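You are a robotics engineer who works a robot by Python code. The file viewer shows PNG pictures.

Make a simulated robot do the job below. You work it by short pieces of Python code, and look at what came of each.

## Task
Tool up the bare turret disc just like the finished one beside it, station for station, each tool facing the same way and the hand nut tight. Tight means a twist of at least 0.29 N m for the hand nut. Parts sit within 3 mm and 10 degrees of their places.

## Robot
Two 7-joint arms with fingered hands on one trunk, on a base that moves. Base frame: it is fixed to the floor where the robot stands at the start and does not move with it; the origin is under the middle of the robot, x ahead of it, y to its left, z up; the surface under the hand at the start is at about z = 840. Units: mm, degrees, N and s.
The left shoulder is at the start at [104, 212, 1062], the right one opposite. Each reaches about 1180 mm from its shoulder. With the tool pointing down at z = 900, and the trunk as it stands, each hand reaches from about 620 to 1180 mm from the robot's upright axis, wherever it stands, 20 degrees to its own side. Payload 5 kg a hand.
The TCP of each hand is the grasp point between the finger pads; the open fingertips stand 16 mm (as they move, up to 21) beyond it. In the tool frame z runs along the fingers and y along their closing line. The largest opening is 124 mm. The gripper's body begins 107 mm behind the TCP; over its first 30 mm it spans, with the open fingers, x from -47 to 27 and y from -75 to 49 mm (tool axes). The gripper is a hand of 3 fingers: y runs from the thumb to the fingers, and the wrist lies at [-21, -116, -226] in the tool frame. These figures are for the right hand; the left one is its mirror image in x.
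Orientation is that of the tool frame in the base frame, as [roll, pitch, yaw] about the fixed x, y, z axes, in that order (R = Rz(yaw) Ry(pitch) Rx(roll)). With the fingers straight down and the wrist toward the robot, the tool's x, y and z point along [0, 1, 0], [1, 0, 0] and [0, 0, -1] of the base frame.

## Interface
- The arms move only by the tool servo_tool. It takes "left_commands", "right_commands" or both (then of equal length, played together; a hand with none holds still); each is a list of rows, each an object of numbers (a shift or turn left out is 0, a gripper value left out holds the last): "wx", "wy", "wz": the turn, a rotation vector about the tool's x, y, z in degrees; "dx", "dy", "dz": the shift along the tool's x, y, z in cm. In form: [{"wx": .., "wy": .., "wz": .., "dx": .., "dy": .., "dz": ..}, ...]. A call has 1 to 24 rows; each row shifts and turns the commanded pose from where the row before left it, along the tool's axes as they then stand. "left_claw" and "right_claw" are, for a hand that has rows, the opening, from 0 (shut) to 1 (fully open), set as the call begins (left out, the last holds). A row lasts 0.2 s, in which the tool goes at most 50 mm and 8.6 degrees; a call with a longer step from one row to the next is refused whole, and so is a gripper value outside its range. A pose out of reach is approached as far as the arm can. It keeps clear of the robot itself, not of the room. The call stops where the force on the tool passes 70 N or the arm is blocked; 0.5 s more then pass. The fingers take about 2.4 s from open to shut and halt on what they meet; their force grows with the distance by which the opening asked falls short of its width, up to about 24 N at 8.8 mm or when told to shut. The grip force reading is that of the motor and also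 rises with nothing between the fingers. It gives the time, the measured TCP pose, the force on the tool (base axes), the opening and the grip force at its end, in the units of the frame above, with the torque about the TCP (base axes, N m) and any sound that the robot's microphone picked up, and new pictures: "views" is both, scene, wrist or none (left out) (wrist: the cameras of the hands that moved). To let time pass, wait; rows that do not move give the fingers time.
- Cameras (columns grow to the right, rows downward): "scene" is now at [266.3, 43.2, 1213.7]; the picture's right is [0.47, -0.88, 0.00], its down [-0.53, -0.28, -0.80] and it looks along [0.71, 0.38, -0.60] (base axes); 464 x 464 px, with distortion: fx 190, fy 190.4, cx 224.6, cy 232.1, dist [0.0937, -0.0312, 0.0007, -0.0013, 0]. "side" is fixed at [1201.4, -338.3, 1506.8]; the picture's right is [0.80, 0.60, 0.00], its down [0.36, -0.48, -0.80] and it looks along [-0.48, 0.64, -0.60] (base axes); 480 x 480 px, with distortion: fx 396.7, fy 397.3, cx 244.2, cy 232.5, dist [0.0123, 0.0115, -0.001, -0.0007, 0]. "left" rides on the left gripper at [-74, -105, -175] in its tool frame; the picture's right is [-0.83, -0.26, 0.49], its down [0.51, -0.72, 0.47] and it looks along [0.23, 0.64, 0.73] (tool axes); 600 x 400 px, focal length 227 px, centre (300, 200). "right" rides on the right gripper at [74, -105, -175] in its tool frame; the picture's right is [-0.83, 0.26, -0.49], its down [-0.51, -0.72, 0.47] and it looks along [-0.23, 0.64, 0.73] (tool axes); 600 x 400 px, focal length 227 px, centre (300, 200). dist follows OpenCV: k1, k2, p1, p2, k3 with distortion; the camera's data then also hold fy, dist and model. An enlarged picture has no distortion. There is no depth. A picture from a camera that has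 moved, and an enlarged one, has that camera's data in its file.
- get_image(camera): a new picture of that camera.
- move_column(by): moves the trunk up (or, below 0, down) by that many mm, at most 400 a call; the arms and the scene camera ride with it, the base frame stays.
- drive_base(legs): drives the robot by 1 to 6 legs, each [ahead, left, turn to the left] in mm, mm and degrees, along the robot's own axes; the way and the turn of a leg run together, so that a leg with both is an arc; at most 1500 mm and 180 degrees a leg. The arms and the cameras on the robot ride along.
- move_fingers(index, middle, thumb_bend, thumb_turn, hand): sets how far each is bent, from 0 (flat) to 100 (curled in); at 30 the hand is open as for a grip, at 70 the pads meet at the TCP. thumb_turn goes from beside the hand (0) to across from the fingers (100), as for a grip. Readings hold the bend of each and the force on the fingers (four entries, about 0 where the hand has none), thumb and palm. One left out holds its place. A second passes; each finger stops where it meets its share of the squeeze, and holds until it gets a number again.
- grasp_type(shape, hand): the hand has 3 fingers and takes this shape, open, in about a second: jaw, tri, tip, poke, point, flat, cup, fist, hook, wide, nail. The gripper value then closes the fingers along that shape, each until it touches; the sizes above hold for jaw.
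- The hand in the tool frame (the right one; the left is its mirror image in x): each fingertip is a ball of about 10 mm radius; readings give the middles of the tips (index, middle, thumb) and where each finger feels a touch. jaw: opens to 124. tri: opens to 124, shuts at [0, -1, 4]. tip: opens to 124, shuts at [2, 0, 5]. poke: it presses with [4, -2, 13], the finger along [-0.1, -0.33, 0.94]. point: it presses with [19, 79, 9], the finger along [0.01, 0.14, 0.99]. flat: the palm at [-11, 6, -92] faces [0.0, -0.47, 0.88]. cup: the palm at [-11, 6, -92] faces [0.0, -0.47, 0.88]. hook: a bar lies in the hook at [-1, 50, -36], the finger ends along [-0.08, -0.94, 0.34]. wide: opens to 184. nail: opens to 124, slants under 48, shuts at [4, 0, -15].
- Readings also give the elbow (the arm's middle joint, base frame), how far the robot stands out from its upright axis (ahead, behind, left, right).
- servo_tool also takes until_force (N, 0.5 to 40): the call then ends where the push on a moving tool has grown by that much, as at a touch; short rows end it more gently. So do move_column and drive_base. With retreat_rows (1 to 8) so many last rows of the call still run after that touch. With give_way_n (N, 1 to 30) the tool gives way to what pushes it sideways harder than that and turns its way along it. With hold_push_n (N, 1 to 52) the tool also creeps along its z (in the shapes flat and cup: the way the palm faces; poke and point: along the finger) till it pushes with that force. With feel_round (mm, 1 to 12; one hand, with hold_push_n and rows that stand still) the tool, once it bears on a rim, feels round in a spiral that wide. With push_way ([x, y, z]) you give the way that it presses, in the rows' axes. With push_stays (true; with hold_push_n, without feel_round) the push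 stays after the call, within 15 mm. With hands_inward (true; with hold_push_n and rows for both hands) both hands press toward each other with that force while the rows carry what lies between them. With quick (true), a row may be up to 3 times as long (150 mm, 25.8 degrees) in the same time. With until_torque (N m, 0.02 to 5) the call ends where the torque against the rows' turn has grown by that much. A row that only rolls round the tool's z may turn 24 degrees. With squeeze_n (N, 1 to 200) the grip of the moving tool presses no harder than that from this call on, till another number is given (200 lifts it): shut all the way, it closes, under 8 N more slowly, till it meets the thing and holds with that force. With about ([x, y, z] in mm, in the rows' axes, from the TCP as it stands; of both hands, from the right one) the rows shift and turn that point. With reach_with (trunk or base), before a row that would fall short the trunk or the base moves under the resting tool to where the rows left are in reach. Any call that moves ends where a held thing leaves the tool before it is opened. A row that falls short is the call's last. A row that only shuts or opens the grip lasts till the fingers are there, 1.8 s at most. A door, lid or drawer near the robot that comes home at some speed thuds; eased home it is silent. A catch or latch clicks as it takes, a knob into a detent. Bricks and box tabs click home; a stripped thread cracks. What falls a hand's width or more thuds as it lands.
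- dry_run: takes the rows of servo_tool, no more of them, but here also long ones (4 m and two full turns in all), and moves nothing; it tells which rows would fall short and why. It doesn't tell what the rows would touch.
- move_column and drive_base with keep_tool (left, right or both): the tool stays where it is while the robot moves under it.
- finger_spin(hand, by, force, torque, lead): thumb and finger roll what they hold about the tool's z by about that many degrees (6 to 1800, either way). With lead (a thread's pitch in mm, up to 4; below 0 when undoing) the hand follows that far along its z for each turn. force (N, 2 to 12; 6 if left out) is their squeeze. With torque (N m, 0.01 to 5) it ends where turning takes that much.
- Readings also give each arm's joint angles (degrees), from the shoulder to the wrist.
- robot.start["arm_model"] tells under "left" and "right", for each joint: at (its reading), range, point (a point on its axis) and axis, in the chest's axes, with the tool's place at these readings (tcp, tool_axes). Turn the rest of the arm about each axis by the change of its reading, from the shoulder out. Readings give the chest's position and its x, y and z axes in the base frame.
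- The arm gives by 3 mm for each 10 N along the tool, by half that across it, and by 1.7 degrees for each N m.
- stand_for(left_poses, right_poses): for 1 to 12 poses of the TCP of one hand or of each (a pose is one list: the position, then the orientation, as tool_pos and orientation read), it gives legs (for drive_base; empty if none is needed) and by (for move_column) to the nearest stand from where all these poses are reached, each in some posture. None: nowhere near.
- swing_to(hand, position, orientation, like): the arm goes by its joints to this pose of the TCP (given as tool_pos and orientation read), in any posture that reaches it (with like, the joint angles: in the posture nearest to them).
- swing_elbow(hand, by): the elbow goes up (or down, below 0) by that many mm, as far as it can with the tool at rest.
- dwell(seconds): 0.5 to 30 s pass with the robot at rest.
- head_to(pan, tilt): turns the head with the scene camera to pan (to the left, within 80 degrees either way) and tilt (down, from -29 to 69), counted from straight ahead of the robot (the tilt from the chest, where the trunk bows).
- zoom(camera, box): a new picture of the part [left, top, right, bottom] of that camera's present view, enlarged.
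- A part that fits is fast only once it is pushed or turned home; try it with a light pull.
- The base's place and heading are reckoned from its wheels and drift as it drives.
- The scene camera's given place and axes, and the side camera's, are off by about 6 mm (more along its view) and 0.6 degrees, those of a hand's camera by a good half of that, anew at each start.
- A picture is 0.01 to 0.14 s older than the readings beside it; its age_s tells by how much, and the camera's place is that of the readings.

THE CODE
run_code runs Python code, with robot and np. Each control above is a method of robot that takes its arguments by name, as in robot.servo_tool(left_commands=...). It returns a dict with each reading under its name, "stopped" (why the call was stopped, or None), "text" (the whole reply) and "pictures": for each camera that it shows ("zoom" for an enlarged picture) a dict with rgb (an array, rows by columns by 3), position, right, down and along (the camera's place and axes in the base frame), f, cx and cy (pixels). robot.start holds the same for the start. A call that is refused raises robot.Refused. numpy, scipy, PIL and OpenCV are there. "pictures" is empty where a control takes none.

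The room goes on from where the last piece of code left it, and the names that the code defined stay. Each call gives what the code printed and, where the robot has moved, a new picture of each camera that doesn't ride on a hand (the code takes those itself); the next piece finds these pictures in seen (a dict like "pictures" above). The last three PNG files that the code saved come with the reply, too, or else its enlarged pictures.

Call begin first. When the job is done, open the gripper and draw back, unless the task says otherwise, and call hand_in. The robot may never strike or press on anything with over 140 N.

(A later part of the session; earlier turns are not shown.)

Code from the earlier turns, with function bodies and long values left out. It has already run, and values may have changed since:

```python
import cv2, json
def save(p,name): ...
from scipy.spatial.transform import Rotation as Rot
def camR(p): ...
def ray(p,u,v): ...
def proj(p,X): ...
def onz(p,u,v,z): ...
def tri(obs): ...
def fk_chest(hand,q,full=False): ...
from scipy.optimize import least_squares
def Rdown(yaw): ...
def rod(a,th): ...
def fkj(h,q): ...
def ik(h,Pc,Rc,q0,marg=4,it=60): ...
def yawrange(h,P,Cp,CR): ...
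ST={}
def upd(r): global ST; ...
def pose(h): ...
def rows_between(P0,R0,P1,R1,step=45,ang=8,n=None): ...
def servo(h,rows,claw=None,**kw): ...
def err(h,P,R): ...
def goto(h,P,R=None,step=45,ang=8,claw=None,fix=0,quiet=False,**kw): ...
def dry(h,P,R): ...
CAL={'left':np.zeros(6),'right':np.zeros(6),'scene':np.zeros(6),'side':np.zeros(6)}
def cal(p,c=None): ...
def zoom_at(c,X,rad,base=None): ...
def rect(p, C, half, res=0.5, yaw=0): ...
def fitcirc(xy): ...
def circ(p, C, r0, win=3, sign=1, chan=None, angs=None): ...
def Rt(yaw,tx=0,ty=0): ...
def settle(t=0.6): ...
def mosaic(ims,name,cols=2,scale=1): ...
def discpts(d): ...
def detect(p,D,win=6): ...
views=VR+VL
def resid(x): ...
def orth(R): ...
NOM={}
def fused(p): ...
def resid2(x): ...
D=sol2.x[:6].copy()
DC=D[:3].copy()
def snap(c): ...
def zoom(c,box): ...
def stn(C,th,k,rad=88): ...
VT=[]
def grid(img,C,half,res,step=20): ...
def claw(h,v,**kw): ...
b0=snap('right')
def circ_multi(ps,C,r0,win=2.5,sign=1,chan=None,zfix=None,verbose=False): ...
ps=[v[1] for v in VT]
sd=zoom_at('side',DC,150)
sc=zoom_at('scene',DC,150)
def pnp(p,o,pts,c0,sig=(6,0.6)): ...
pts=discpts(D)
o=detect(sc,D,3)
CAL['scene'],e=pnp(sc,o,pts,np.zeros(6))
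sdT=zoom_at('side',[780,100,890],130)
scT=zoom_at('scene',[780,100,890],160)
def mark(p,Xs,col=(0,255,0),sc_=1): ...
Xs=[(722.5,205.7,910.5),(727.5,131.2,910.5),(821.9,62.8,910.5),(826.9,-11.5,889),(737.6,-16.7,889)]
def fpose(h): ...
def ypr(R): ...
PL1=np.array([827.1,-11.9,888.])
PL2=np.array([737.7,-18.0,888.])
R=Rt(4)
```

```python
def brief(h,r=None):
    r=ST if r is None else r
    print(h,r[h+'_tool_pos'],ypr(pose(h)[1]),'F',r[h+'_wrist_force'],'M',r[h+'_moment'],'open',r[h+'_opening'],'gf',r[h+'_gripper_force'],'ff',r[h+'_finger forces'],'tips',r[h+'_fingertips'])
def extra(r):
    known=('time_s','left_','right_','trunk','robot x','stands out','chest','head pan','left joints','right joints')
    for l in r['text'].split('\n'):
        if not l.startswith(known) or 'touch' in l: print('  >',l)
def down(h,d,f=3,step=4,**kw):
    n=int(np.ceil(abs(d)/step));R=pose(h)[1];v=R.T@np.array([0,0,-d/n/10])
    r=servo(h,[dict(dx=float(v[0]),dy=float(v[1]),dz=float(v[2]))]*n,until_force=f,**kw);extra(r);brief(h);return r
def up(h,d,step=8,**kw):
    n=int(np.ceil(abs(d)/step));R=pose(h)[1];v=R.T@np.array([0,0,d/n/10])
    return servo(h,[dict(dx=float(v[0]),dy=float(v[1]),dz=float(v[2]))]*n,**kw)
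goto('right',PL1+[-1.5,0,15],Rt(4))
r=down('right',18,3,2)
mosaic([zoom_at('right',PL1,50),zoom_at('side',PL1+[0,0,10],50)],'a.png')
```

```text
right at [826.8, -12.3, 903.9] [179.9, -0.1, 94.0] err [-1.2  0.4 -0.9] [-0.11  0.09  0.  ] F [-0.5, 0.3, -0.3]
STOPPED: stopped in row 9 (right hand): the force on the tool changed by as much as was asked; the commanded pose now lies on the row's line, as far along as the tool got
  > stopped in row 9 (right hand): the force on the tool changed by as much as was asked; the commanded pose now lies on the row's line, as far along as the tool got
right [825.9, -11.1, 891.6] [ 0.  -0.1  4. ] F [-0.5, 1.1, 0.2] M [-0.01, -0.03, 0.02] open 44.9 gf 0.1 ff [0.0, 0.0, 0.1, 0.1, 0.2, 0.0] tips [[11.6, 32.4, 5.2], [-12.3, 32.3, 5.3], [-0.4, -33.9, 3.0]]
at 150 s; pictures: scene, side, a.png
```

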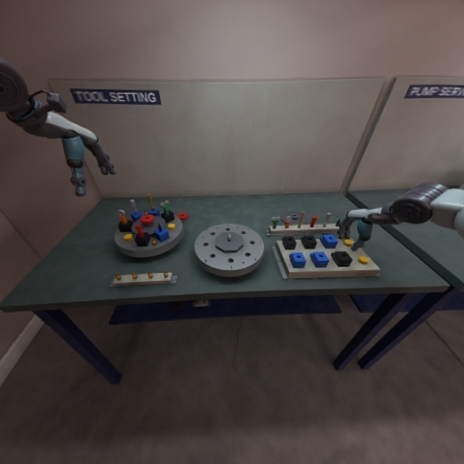

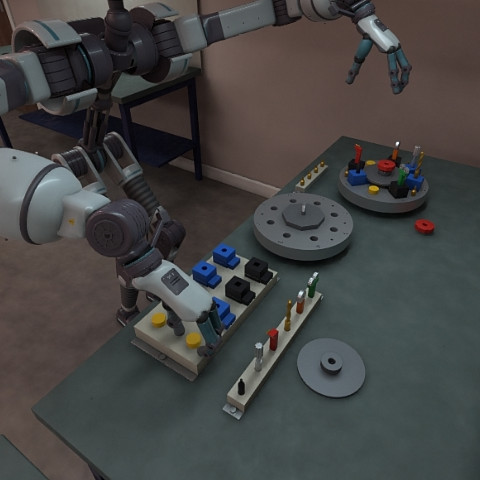

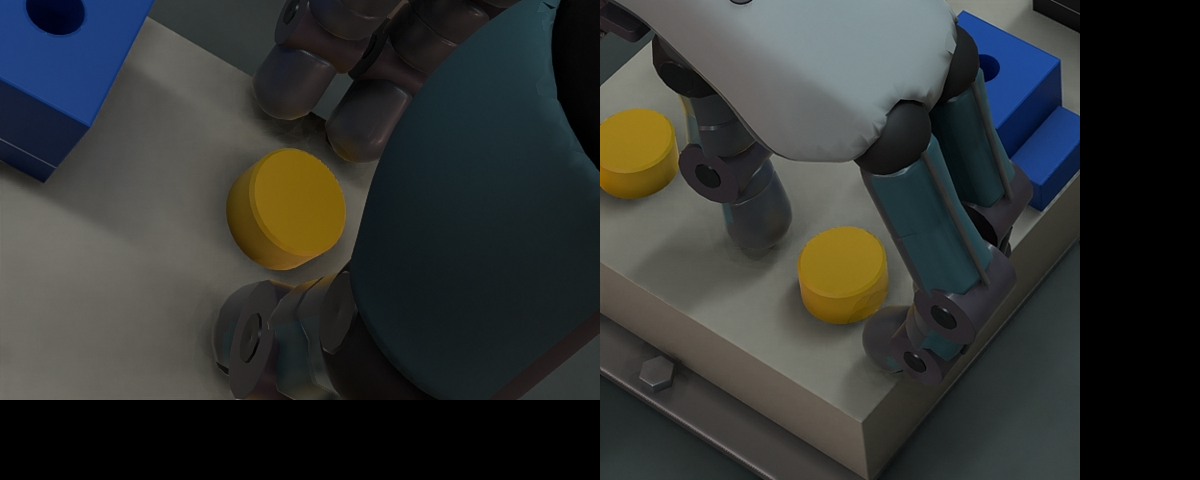

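```python
Z=[dict(dx=0)]
r=servo('right',Z*6,claw=0.0,squeeze_n=8,hold_push_n=3);extra(r);brief('right')
r=servo('right',Z*3);brief('right')
print(r['text'])
mosaic([zoom_at('right',PL1,50),zoom_at('side',PL1+[0,0,10],50)],'a.png')
```

```text
> right_touch: [[8.4, 12.6, 5.4], [-8.5, 11.6, 4.0], [2.1, -16.9, 6.9]]
right [825.5, -11.1, 891.4] [ 0.1 -0.2  4.1] F [0.8, -0.6, 2.2] M [0.04, 0.07, 0.04] open 21.2 gf 8.2 ff [4.6, 3.8, 0.0, 0.0, 9.3, 0.0] tips [[11.5, 17.9, 5.5], [-12.6, 17.9, 3.9], [-0.4, -21.6, 4.0]]
right [825.5, -11.0, 891.4] [ 0.1 -0.2  4.1] F [0.1, -0.8, 2.9] M [-0.04, 0.06, -0.01] open 21.2 gf 7.7 ff [4.5, 4.0, 0.0, 0.1, 9.3, 0.1] tips [[11.5, 17.9, 5.5], [-12.6, 17.9, 3.9], [-0.4, -21.6, 4.0]]
time_s: 154.1
left_tool_pos: [777.2, 820.0, 1153.6]
left_orientation: [179.7, 0.0, 89.8]
left_wrist_force: [0.3, -0.6, 1.0]
left_mean force: [-0.14, -0.13, -0.02]
left_moment: [-0.03, -0.02, -0.01]
left_opening: 123.8
left_gripper_force: 0.0
left_shape: jaw
left_bend: [30.0, 30.0, 30.0, 97.0]
left_finger forces: [0.0, 0.0, 0.1, 0.0, 0.1, 0.1]
left_fingertips: [[-9.2, 71.2, 4.1], [16.1, 72.2, 4.8], [0.4, -71.6, 1.2]]
left_joint angles: [141.0, 66.4, -95.2, 103.9, 78.8, -72.0, 38.8]
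left_elbow: [297.1, 1076.6, 1281.4]
right_tool_pos: [825.5, -11.0, 891.4]
right_orientation: [-179.9, -0.2, 94.1]
right_wrist_force: [0.1, -0.8, 2.9]
right_mean force: [0.9, -0.25, 2.91]
right_moment: [-0.04, 0.06, -0.01]
right_opening: 21.2
right_gripper_force: 7.7
right_shape: tri
right_bend: [65.0, 65.0, 63.0, 100.0]
right_finger forces: [4.5, 4.0, 0.0, 0.1, 9.3, 0.1]
right_fingertips: [[11.5, 17.9, 5.5], [-12.6, 17.9, 3.9], [-0.4, -21.6, 4.0]]
right_touch: [[8.3, 11.8, 5.2], [-8.3, 11.6, 3.7], [1.9, -16.9, 7.0]]
right_joint angles: [128.3, 67.9, -111.5, 94.5, 72.9, -42.9, 32.6]
right_elbow: [314.3, -200.2, 1221.7]
right joints allow a turn about the tool's z of: [160.0, -170.0]
trunk travel left (down, up): [-398.0, 166.0]
robot x, y, heading: [16.9, 438.1, 0.6]
stands out: [876.0, 272.0, 718.0, 725.0]
chest position: [79.3, 440.3, 1211.7]
chest axes: [[0.8675, 0.0079, -0.4974], [-0.0092, 1.0, -0.0001], [0.4974, 0.0047, 0.8675]]
head pan, tilt: [0.0, 37.9]
at 154 s; pictures: scene, side, a.png
```

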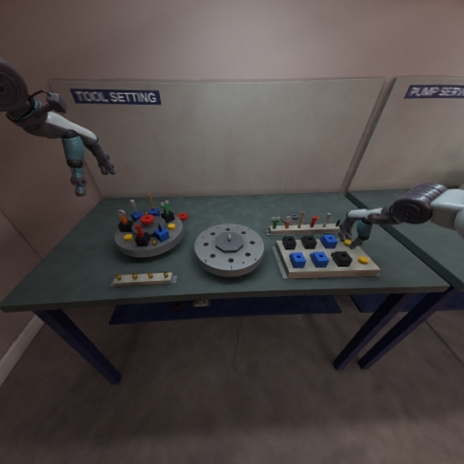

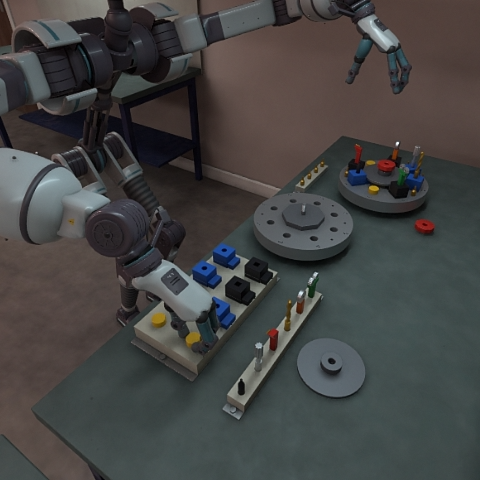

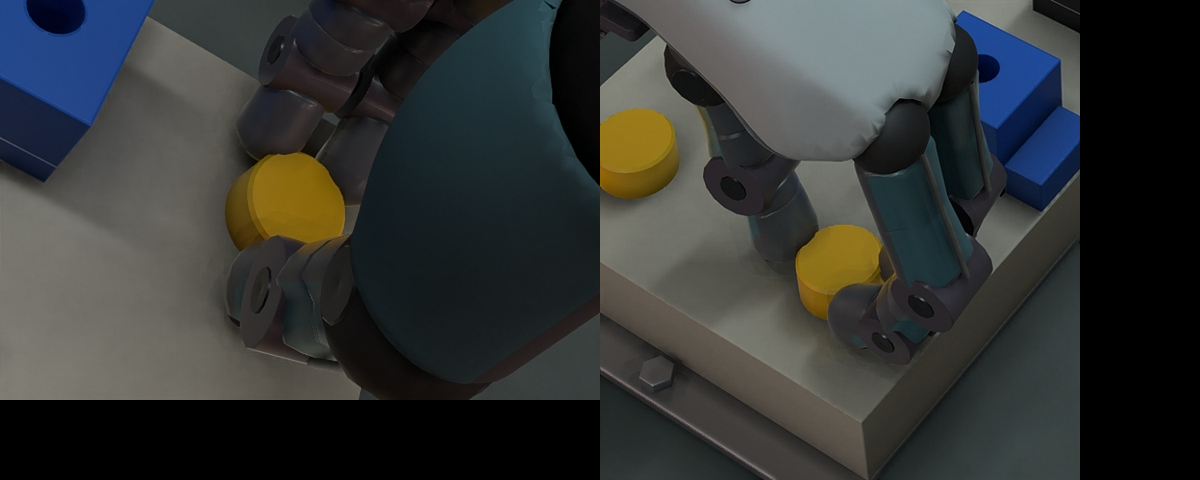

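```python
G0=fpose('right')
r=up('right',8,2);extra(r);brief('right')
ims=[zoom_at('side',PL1+[0,0,15],50)]
r=up('right',32,4);extra(r);brief('right');settle()
ims+=[zoom_at('side',PL1+[0,0,25],50),zoom_at('scene',PL1+[0,0,25],50),zoom_at('right',PL1+[0,0,25],50)]
mosaic(ims,'a.png')
```

```text
> right_touch: [[8.4, 11.9, 5.0], [-7.6, 11.9, 4.5], [-0.4, -13.2, 2.6]]
right [825.5, -11.6, 897.3] [ 0.  -0.2  4.1] F [0.4, -0.2, -0.5] M [0.01, 0.02, 0.0] open 21.1 gf 8.3 ff [4.5, 3.7, 0.0, 0.0, 6.9, 0.0] tips [[11.5, 17.9, 5.5], [-12.6, 17.9, 3.9], [-0.4, -21.6, 4.0]]
  > right_touch: [[8.1, 11.8, 4.8], [-8.4, 12.1, 4.2], [0.8, -12.9, 3.0]]
right [825.4, -11.6, 929.5] [ 0.  -0.2  4.1] F [-0.2, 0.1, 0.3] M [-0.01, 0.0, 0.03] open 21.1 gf 7.7 ff [4.3, 3.6, 0.1, 0.1, 7.2, 0.1] tips [[11.5, 17.9, 5.5], [-12.6, 17.9, 3.9], [-0.4, -21.6, 4.0]]
at 158 s; pictures: scene, side, a.png
```

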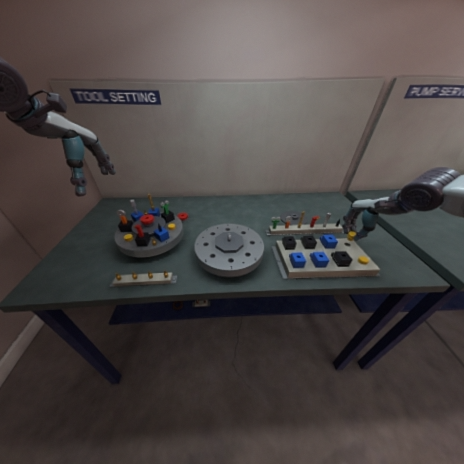

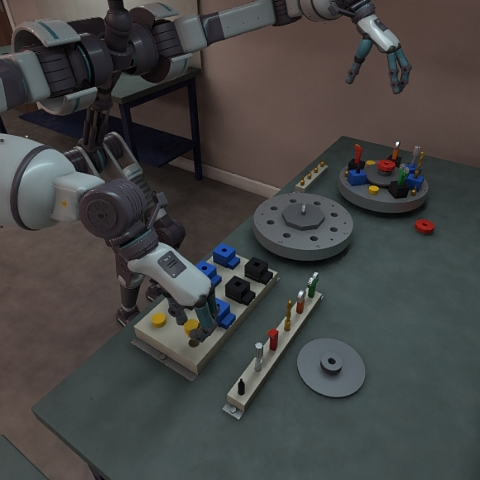

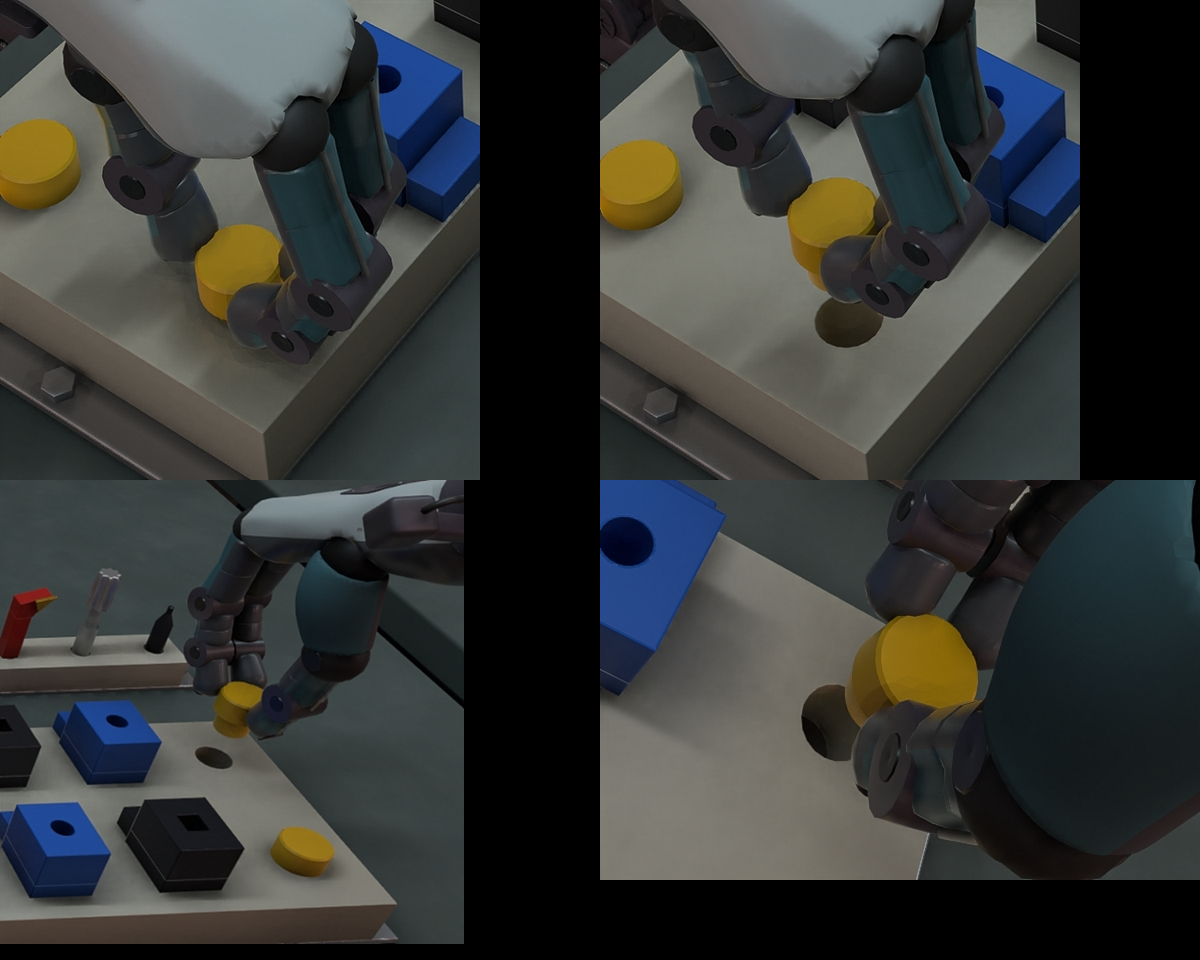

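```python
def hole(k): return discpts(D)[k]
def refine(p,need=4):
    # pose of this picture from the disc's holes
    o=detect(p,D,3)
    if len(o)<need: return cal(p),len(o)
    c,e=pnp(p,o,discpts(D),CAL[p['cam']].copy(),(0.7,0.07) if p['cam']!='scene' else (2,0.15))
    return cal(p,c),len(o)
def ring(C,r,n=40): 
    a=np.linspace(0,2*np.pi,n); return np.array(C)+np.c_[r*np.cos(a),r*np.sin(a),0*a]
def draw(p,lines,sc_=1,cols=None):
    im=p['rgb'].astype(np.uint8).copy()
    if sc_!=1: im=cv2.resize(im,None,fx=sc_,fy=sc_,interpolation=cv2.INTER_CUBIC)
    for i,L in enumerate(lines):
        uv=(proj(cal(p),L)+0.5)*sc_-0.5
        cv2.polylines(im,[np.round(uv*16).astype(np.int32)],False,(cols or [(0,255,0),(255,0,255),(0,255,255),(255,128,0)])[i%(len(cols) if cols else 4)],1,cv2.LINE_AA,4)
    return im
off=G0[1].T@(PL1-G0[0]);print('plug top in tool',off)
goto('right',[826,-11,990],Rt(4),quiet=True)
R=Rt(4);tgt=hole(3)+[0,0,13+25]-R@off
goto('right',[tgt[0],tgt[1],990],R,step=35,quiet=True)
goto('right',tgt,R,step=15);settle();brief('right')
P,Rr=fpose('right');top=P+Rr@off;print(top,hole(3))
ps_=[zoom_at(c,hole(3)+[0,0,15],50) for c in('side','scene','right')]
mosaic([draw(p,[ring(top,14),ring(top-[0,0,28],9.5),ring(hole(3),10)],1.4) for p in ps_],'a.png',3)
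```

```text
plug top in tool [-1.12  2.05  2.72]
right at [799.7, 354.2, 939.2] [179.9, -0.2, 93.8] err [0.13 0.56 1.31] [-0.21  0.09  0.2 ] F [-0.6, -0.2, -0.9]
right [799.7, 354.2, 939.7] [-0.1 -0.2  3.8] F [-0.5, 0.8, -0.5] M [0.02, 0.0, -0.02] open 20.2 gf 7.5 ff [3.7, 3.3, 0.0, 0.0, 6.9, 0.0] tips [[13.2, 18.1, 5.7], [-11.8, 17.9, 5.2], [1.1, -22.0, 2.7]]
[801.62 354.08 937.52] [801.95 353.78 899.79]
at 163 s; pictures: scene, side
```

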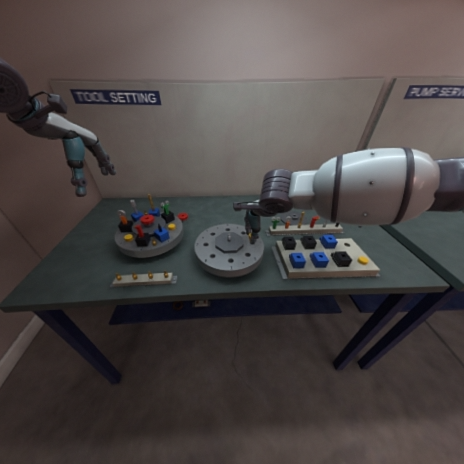

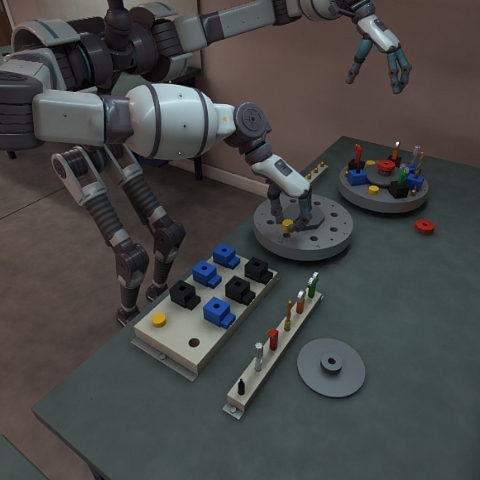

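View /workdir/runs/start0/a.png

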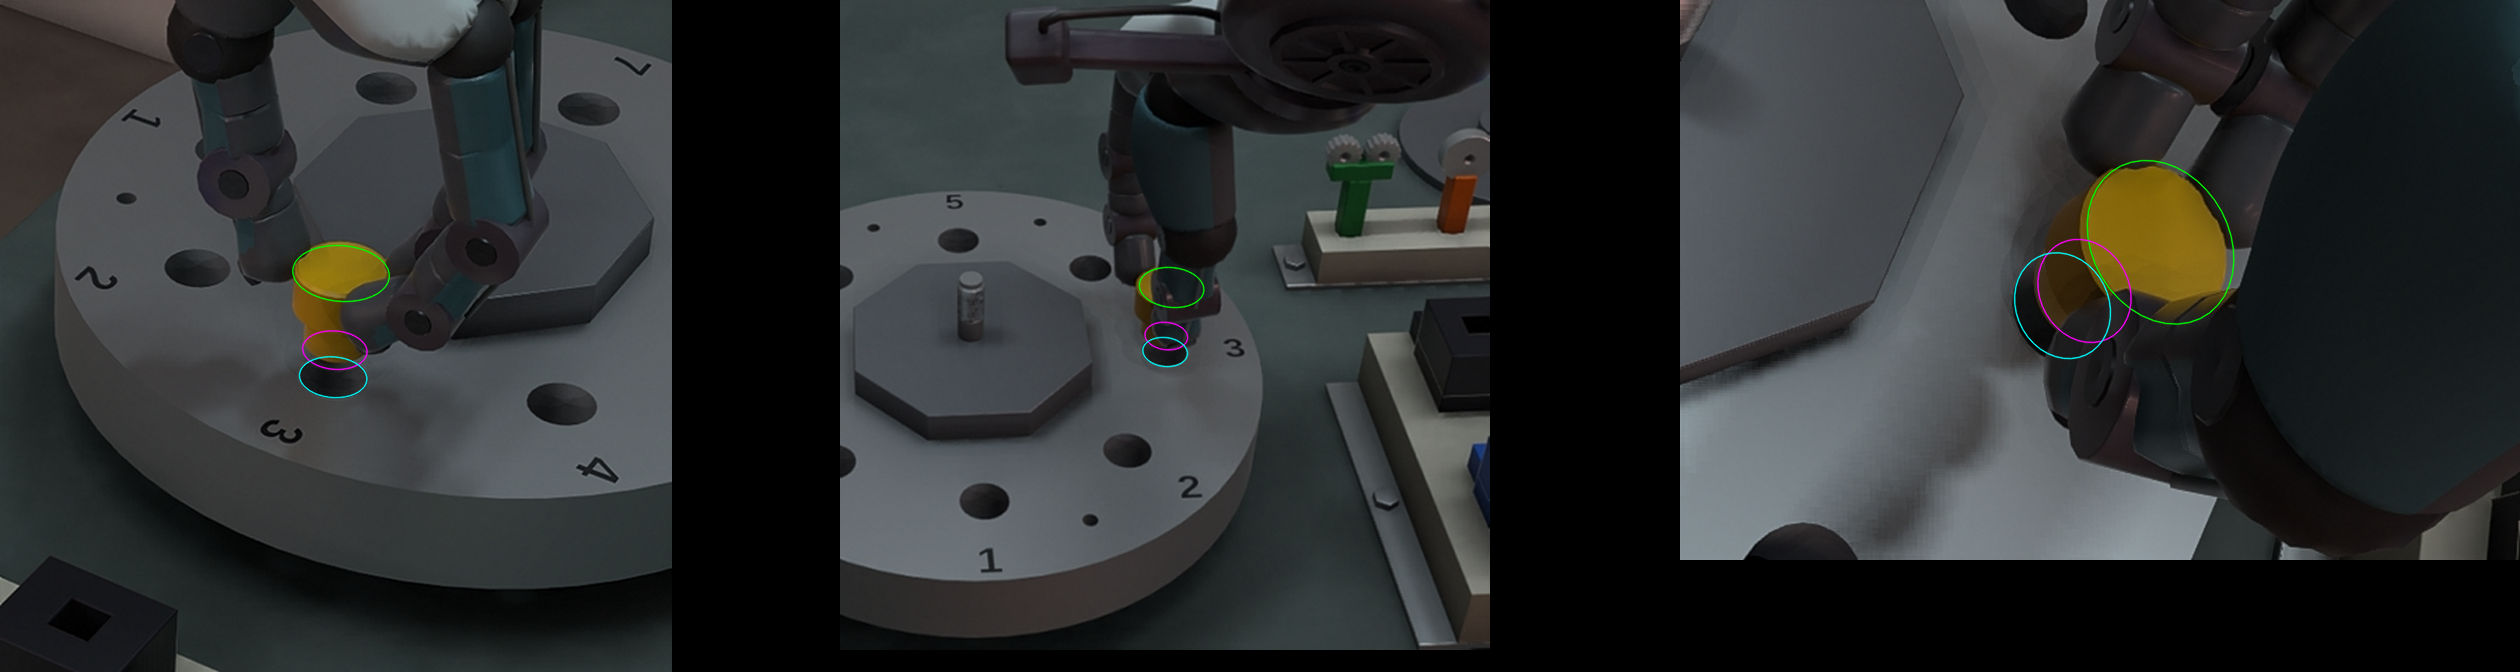

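```python
r=down('right',26,3,1.5)
mosaic([zoom_at(c,hole(3)+[0,0,15],50) for c in('side','right')],'a.png',2)
```

```text
STOPPED: stopped in row 11 (right hand): the force on the tool changed by as much as was asked; the commanded pose now lies on the row's line, as far along as the tool got
  > right_touch: [[9.3, 12.1, 5.3], [-7.9, 11.2, 6.1], [0.7, -13.8, 2.4]]
  > stopped in row 11 (right hand): the force on the tool changed by as much as was asked; the commanded pose now lies on the row's line, as far along as the tool got
right [799.8, 354.0, 929.5] [-0.1 -0.2  3.8] F [-0.1, -1.0, 0.9] M [0.0, -0.03, 0.02] open 19.3 gf 8.2 ff [3.8, 2.8, 0.0, 0.0, 6.9, 0.1] tips [[13.2, 18.1, 5.7], [-13.1, 18.1, 5.0], [-0.1, -22.2, 2.9]]
at 166 s; pictures: scene, side, a.png
```

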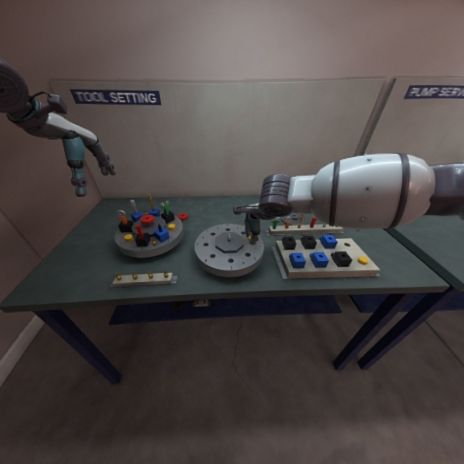

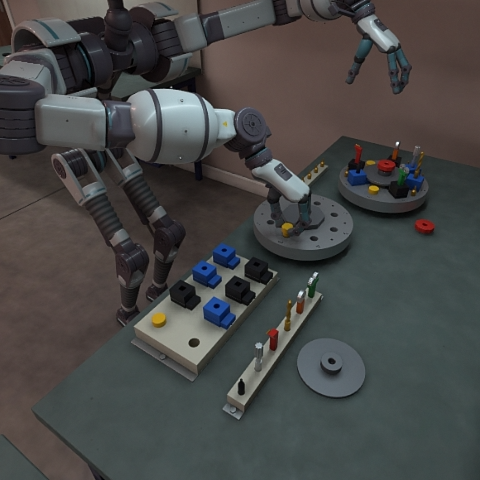

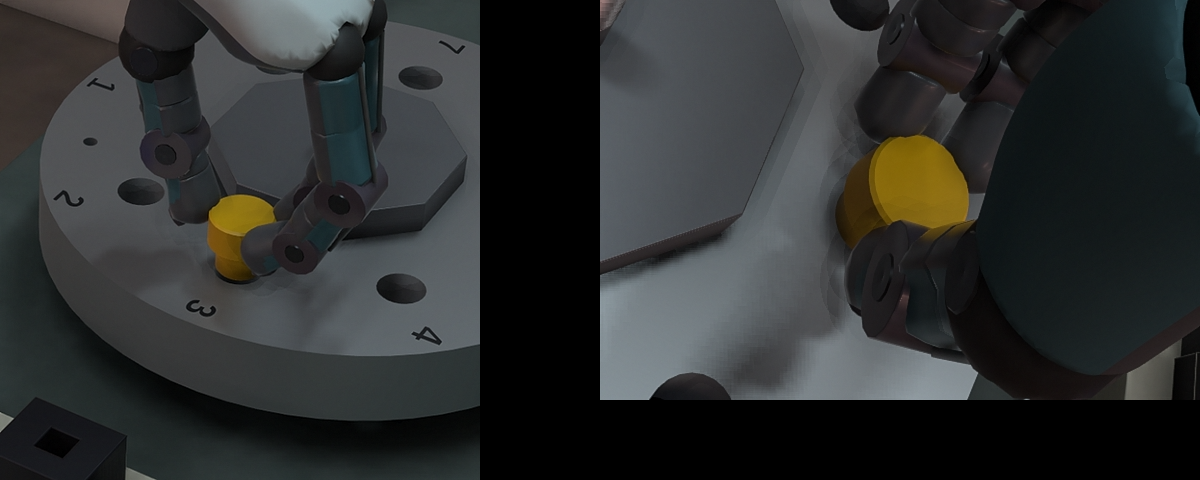

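```python
def rel(h,v,n=1,**kw):
    R=pose(h)[1];w=R.T@np.array(v,float)/n/10
    return servo(h,[dict(dx=float(w[0]),dy=float(w[1]),dz=float(w[2]))]*n,**kw)
rel('right',[0,0,1.5]);rel('right',[0.5,-1.0,0])
r=down('right',18,3,1.5)
mosaic([zoom_at(c,hole(3)+[0,0,15],50) for c in('side','right')],'a.png',2)
```

```text
STOPPED: stopped in row 12 (right hand): the force on the tool changed by as much as was asked; the commanded pose now lies on the row's line, as far along as the tool got
  > right_touch: [[8.4, 11.9, 4.6], [-8.8, 11.9, 4.6], [1.8, -13.6, 3.9]]
  > stopped in row 12 (right hand): the force on the tool changed by as much as was asked; the commanded pose now lies on the row's line, as far along as the tool got
right [801.4, 354.1, 917.3] [-0.2  0.2  3.9] F [0.5, -1.0, 0.1] M [0.0, -0.01, 0.01] open 19.3 gf 7.5 ff [3.5, 3.0, 0.1, 0.1, 7.0, 0.0] tips [[13.2, 18.1, 5.7], [-13.1, 18.1, 5.0], [-0.1, -22.2, 2.9]]
at 170 s; pictures: scene, side, a.png
```

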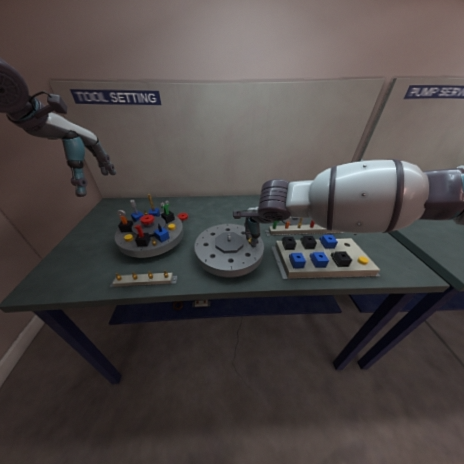

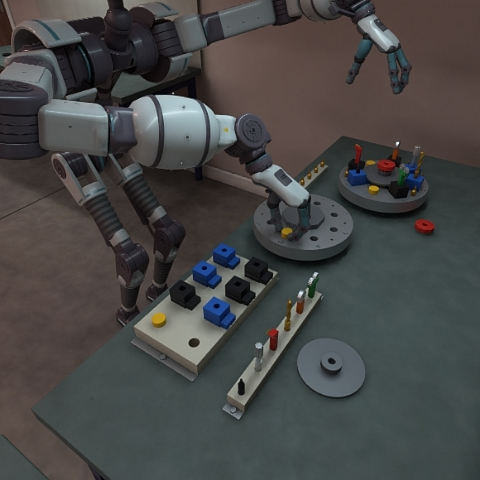

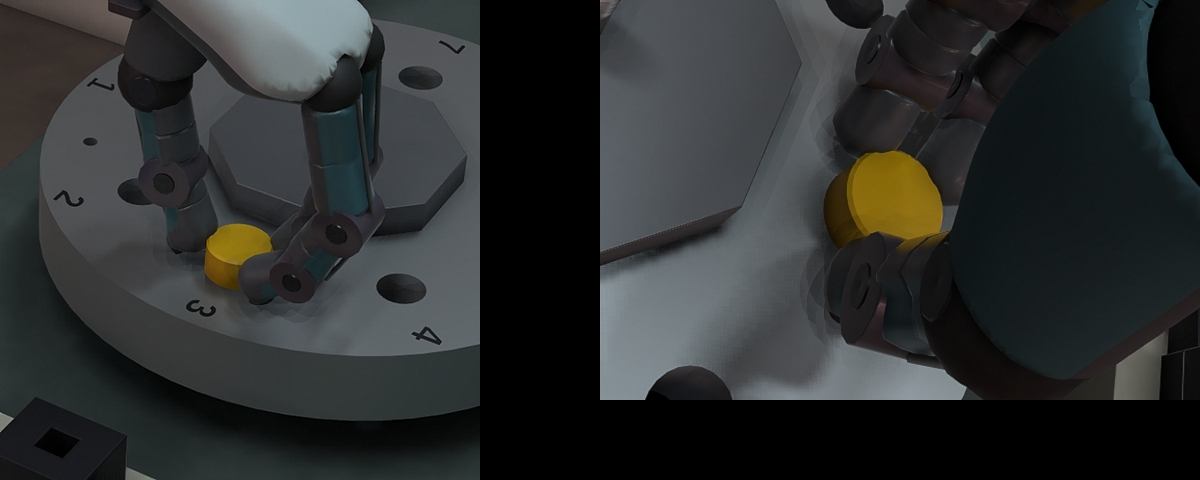

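```python
r=servo('right',Z*2,claw=0.36);brief('right')
up('right',70,15);settle()
YC=(0.5,0.5,-1)
ps_=[zoom_at(c,hole(3)+[0,0,10],50) for c in('side','right','scene')]
print(circ_multi(ps_,hole(3)+[0,0,13],14,2.5,sign=-1,chan=YC),hole(3))
ims=[draw(p,[ring(hole(3)+[0,0,13],13),ring(hole(3),14)]) for p in ps_[:2]]
goto('right',[PL2[0],PL2[1],990],Rt(4),step=40,quiet=True)
goto('right',PL2+[-1.5,0,45],Rt(4),quiet=True);settle()
p=zoom_at('right',PL2,50);p2=zoom_at('side',PL2,50)
ims+=[draw(q,[ring(PL2,13),ring(PL2-[0,0,13],14)]) for q in (p2,p)]
mosaic(ims,'a.png',2)
```

```text
right [801.5, 354.2, 917.2] [-0.2  0.2  3.9] F [-0.1, -0.2, 0.8] M [0.0, 0.04, 0.03] open 45.4 gf 0.1 ff [0.1, 0.0, 0.0, 0.0, 0.0, 0.0] tips [[13.1, 32.4, 4.9], [-12.5, 32.8, 5.1], [0.4, -34.6, 3.2]]
(array([802.18, 353.89, 912.63]), np.float64(13.93), [0.2, 0.3, 0.2]) [801.95 353.78 899.79]
at 177 s; pictures: scene, side, a.png
```

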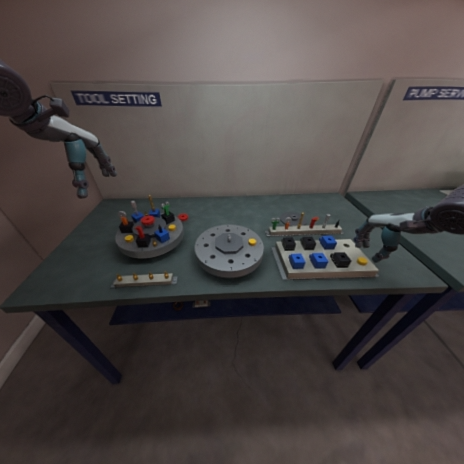

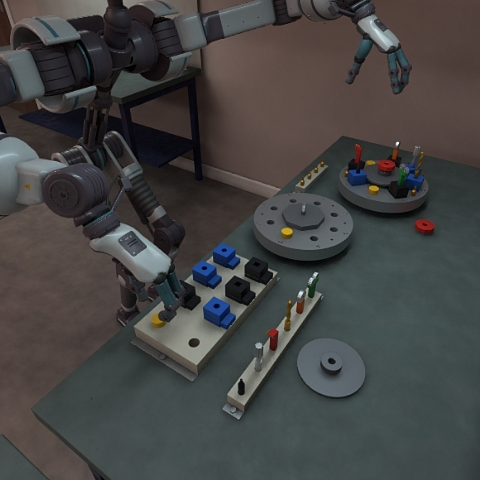

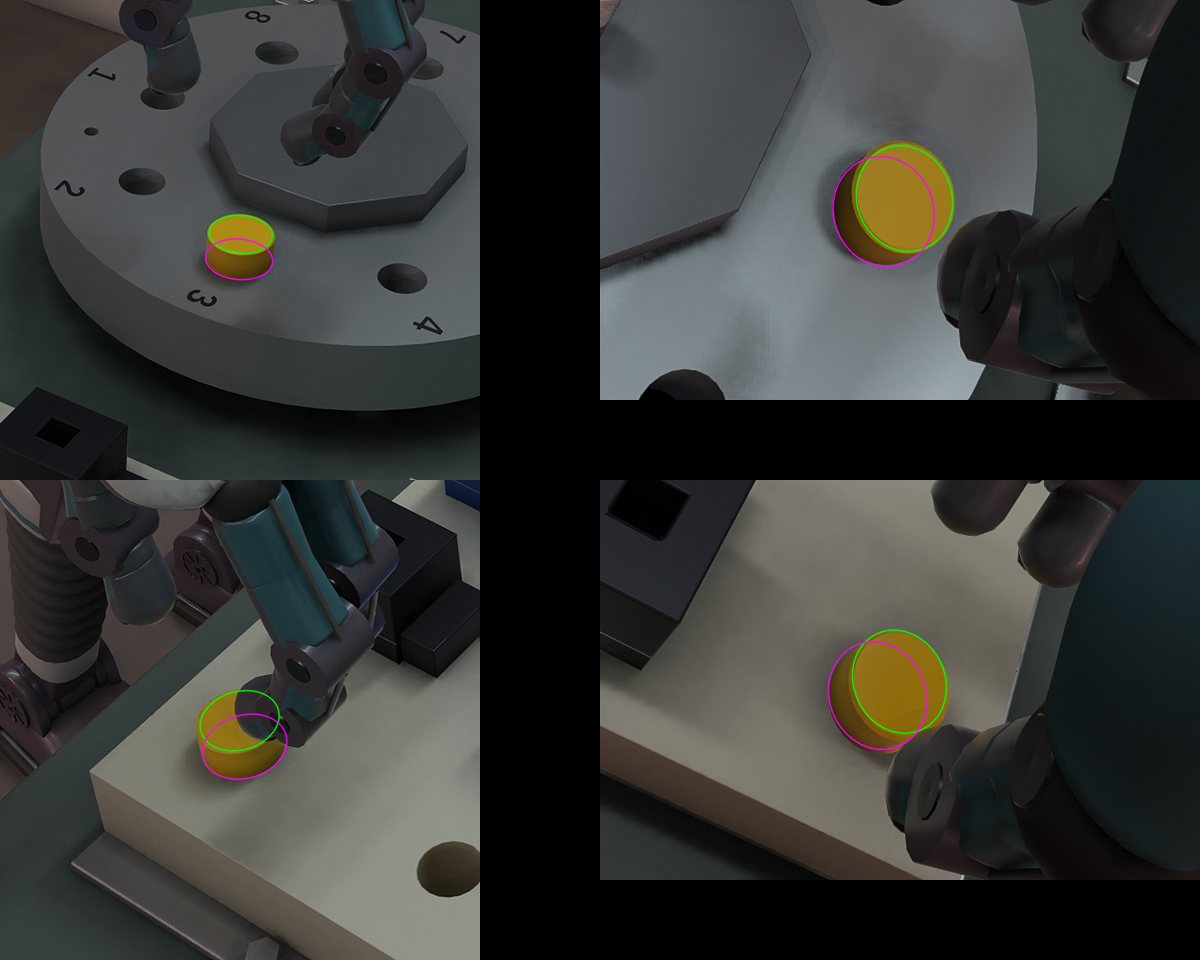

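```python
def campose2tool(q,h):
    # q: a calibrated picture; gives the tool pose that goes with it
    c=CAL[h];Rn=Rot.from_rotvec(np.radians(c[3:])).as_matrix().T@camR(q);pos=q['position']-Rn.T@c[:3]
    t,M=NOM[h];R=Rn.T@M
    return pos-R@t,R
def tpose(h,show=False):
    p=zoom_at(h,DC,125);q,n=refine(p,3)
    P,R=campose2tool(q,h)
    if show: print('tpose',n,P,ypr(R),'reading',ST[h+'_tool_pos'])
    return P,R,n
def withtool(p,P,R):
    # the picture p, posed as if the tool stood at P,R
    t,M=NOM[p['cam']];q=dict(p);q.pop('iscal',None);q['position']=P+R@t;q['right'],q['down'],q['along']=M@R.T
    return cal(q)
goto('right',PL2+[-1.8,0,14],Rt(4),quiet=True)
r=down('right',16,3,2)
r=servo('right',Z*6,claw=0.0,squeeze_n=8,hold_push_n=3);extra(r);brief('right')
G0=fpose('right')
up('right',8,2);r=up('right',32,4);brief('right');settle()
P,R=fpose('right');off=G0[1].T@(PL2-G0[0]);print(off)
p=zoom_at('right',P+R@off,30)
c=circ(p,P+R@off,14,2.5,-1,YC);print(c, R.T@(c[0]-P))
mosaic([draw(p,[ring(P+R@off,14),ring(c[0],c[1])]),zoom_at('side',P,40)],'a.png')
```

```text
STOPPED: stopped in row 8 (right hand): the force on the tool changed by as much as was asked; the commanded pose now lies on the row's line, as far along as the tool got
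  > right_touch: [[17.4, 33.0, 16.6], -, -]
  > stopped in row 8 (right hand): the force on the tool changed by as much as was asked; the commanded pose now lies on the row's line, as far along as the tool got
right [736.5, -19.2, 890.4] [-0.3  0.4  4.2] F [0.2, -0.3, -0.5] M [0.01, 0.0, 0.02] open 45.6 gf 0.0 ff [0.4, 0.0, 0.0, 0.0, 0.1, 0.0] tips [[12.0, 32.4, 4.7], [-12.5, 32.3, 5.3], [0.4, -34.6, 3.2]]
  > right_touch: [[7.8, 11.2, 5.0], [-7.2, 9.2, 4.9], [1.5, -18.0, 6.4]]
right [736.8, -19.5, 890.7] [-0.2  0.4  4.2] F [0.0, 0.1, 1.7] M [-0.02, 0.05, -0.03] open 19.0 gf 8.3 ff [4.3, 4.0, 0.0, 0.0, 10.5, 0.1] tips [[12.5, 16.5, 5.1], [-12.2, 14.9, 5.2], [-0.3, -23.1, 3.0]]
right [737.3, -19.4, 930.3] [-0.3  0.4  4.1] F [-0.8, 0.5, -0.7] M [0.0, -0.01, 0.0] open 18.3 gf 8.1 ff [4.1, 4.1, 0.0, 0.0, 7.8, 0.0] tips [[12.5, 16.5, 5.1], [-12.2, 14.9, 5.2], [0.0, -22.9, 3.9]]
[1.42 1.17 3.01]
(array([736.36, -19.33, 927.57]), np.float64(13.951826327546286), 0.09121024788261305, 0.625) [ 0.06 -1.08  3.01]
at 186 s; pictures: scene, side, a.png
```

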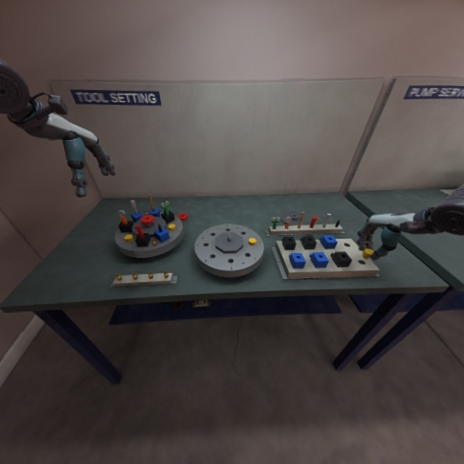

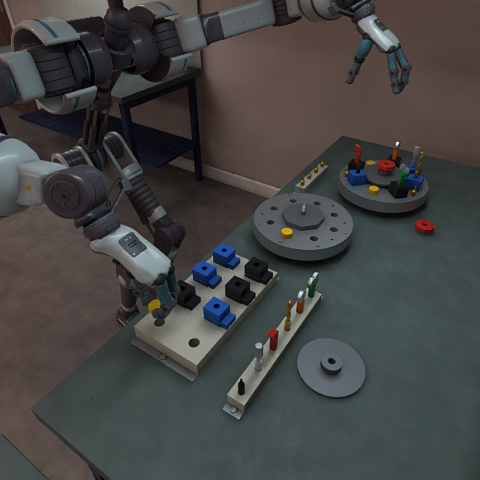

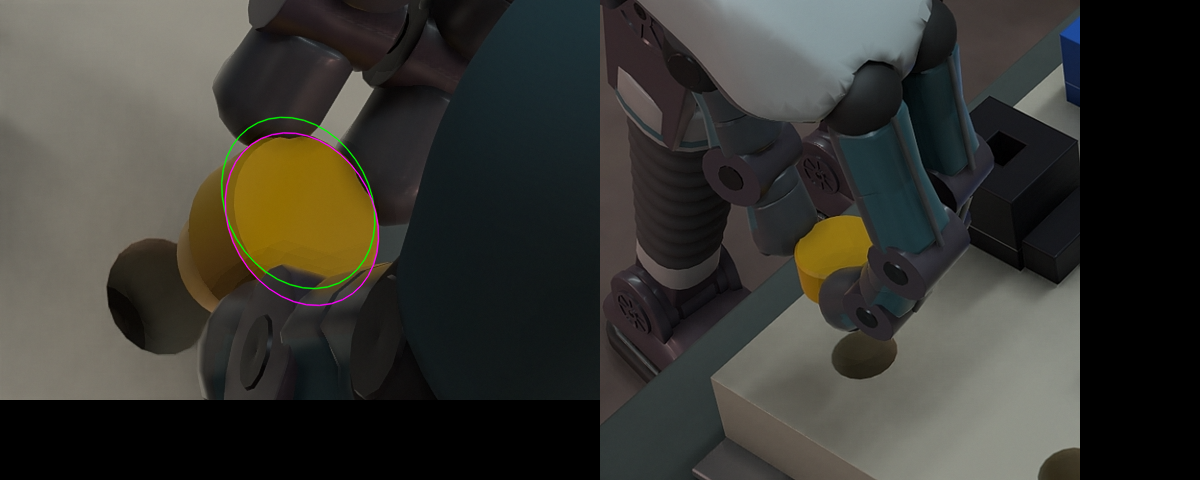

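```python
off=R.T@(c[0]-P)
goto('right',[737,-19,990],Rt(4),quiet=True)
R=Rt(4);tgt=hole(8)+[0,0,13+20]-R@off
print(dry('right',tgt,R))
goto('right',[tgt[0],tgt[1],990],R,step=35,quiet=True)
goto('right',tgt,R,step=15);settle();brief('right')
P,Rr,n=tpose('right',True);top=P+Rr@off;print(top,hole(8))
ps_=[zoom_at(c,hole(8)+[0,0,15],40) for c in('side','scene','right')]
ps_[1]=refine(ps_[1])[0];ps_[2]=withtool(ps_[2],P,Rr)
def crop(p,X,rad,out=420):
    q=cal(p);uv=proj(q,X)[0];d=(np.array(X)-q['position'])@q['along'];hh=rad*q['f']/d;s_=out/(2*hh)
    M=np.array([[s_,0,(out-1)/2-s_*uv[0]],[0,s_,(out-1)/2-s_*uv[1]]])
    q=dict(q);q['rgb']=cv2.warpAffine(q['rgb'].astype(np.uint8),M,(out,out),flags=cv2.INTER_CUBIC)
    q['f']=q['f']*s_;q['cx']=q['cx']*s_+M[0,2];q['cy']=q['cy']*s_+M[1,2]
    if 'fy' in q:q['fy']=q['fy']*s_
    return q
cs=[crop(p,hole(8)+[0,0,15],35) for p in ps_]
mosaic([draw(p,[ring(top,14),ring(top-[0,0,27],9.5),ring(hole(8),10)]) for p in cs]+cs,'a.png',3)
```

```text
every row is in reach
right fingertips at the last pose, as now bent (base frame): [[750.0, 512.0, 930.0], [751.0, 488.0, 930.0], [711.0, 496.0, 931.0]]
right at [733.8, 499.4, 987.9] [179.9, 0.0, 93.6] err [-3.11 -0.01  2.1 ] [-0.01  0.1   0.4 ] F [-0.4, 0.4, 0.9]
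right at [730.7, 498.8, 937.2] [179.9, -0.1, 94.1] err [-0.01  0.59 -1.41] [-0.11  0.09 -0.1 ] F [-0.3, 0.1, 0.3]
right [730.7, 498.8, 937.1] [-0.1 -0.1  4.1] F [0.1, -0.6, 0.1] M [-0.01, 0.01, 0.0] open 18.6 gf 8.1 ff [4.0, 4.0, 0.0, 0.0, 7.6, 0.0] tips [[13.0, 16.6, 4.9], [-12.3, 15.4, 5.3], [-0.3, -23.2, 4.2]]
tpose 4 [730.37 499.07 937.04] [-0.12 -0.03  4.09] reading [730.7, 498.8, 937.1]
[729.29 499.05 934.03] [729.61 499.37 899.79]
at 194 s; pictures: scene, side, a.png
```

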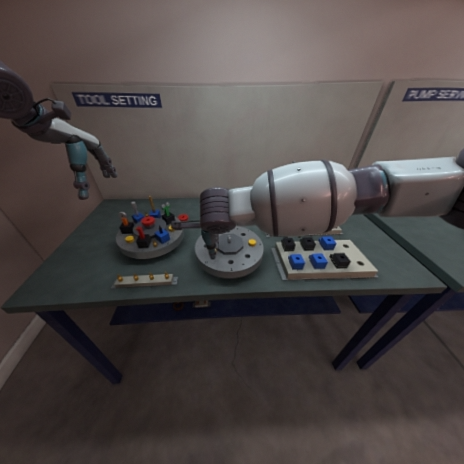

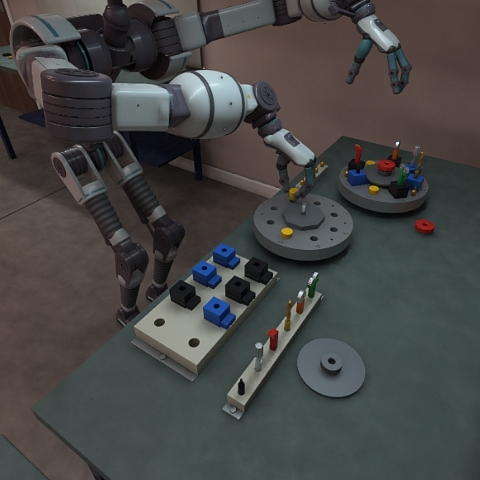

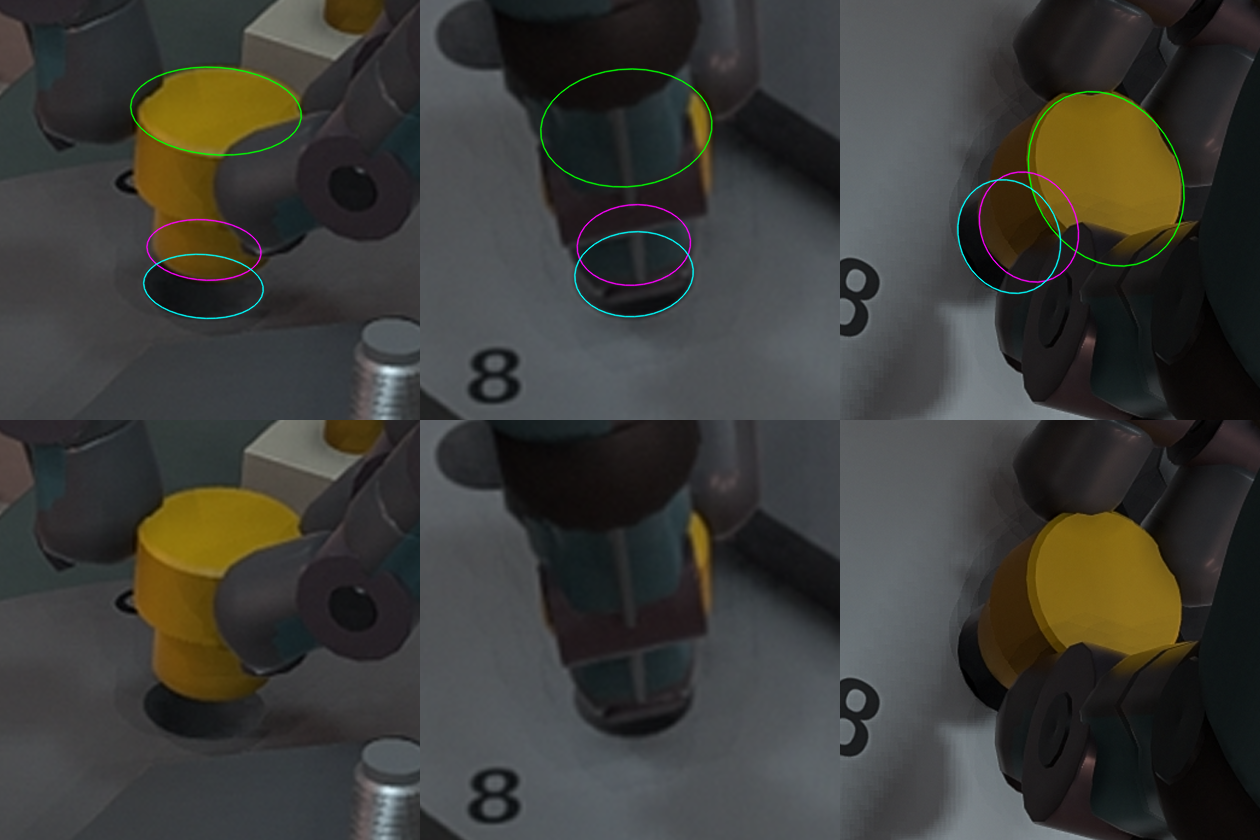

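```python
def zt(h): return ST[h+'_tool_pos'][2]
def qdown(h,d,f=2.5,step=1.5):
    n=min(24,int(np.ceil(abs(d)/step)));R=pose(h)[1];v=R.T@np.array([0,0,-d/n/10])
    return upd(robot.servo_tool(**{h+'_commands':[dict(dx=float(v[0]),dy=float(v[1]),dz=float(v[2]))]*n},until_force=f))
def probe_in(h,z_in,z_seat,f=2.5,offs=None,lift=1.5):
    # lower by touch; z_in: TCP height below which the part is in its hole
    if offs is None:
        offs=[(0,0)]+[(np.cos(a),np.sin(a)) for a in np.radians([0,120,240,60,180,300])]+[(1.9*np.cos(a),1.9*np.sin(a)) for a in np.radians(np.arange(15,360,36))]
    cur=np.zeros(2)
    for i,o in enumerate(offs):
        o=np.array(o,float)
        if i>0 or np.any(o!=0):
            if i>0: rel(h,[0,0,lift])
            rel(h,[*(o-cur),0]);cur=o
        r=qdown(h,zt(h)-z_seat+2.5,f)
        print('  try',o,'->',ST[h+'_tool_pos'],'F',ST[h+'_wrist_force'],'open',ST[h+'_opening'],'stop' if r['stopped'] else 'free')
        if r['stopped'] and 'as much as was asked' not in r['stopped']: print(r['stopped']);return False
        if zt(h)<z_in: return True
    return False
ok=probe_in('right',926,915.5,offs=[(-0.3,-0.2),(-1.2,-0.6),(0.3,-1),(-0.8,0.7),(0.6,0.5)])
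brief('right')
mosaic([zoom_at(c,hole(8)+[0,0,15],50) for c in('side','right')],'a.png',2)
```

```text
try [-0.3 -0.2] -> [730.3, 498.4, 919.9] F [-0.5, 1.0, 0.6] open 17.3 stop
right [730.3, 498.4, 919.9] [-0.2 -0.1  4.1] F [-0.5, 1.0, 0.6] M [-0.04, -0.01, 0.05] open 17.3 gf 7.5 ff [4.2, 5.1, 0.0, 0.0, 7.8, 0.0] tips [[13.0, 16.6, 4.9], [-12.3, 15.6, 4.6], [0.3, -22.8, 3.7]]
at 198 s; pictures: scene, side, a.png
```

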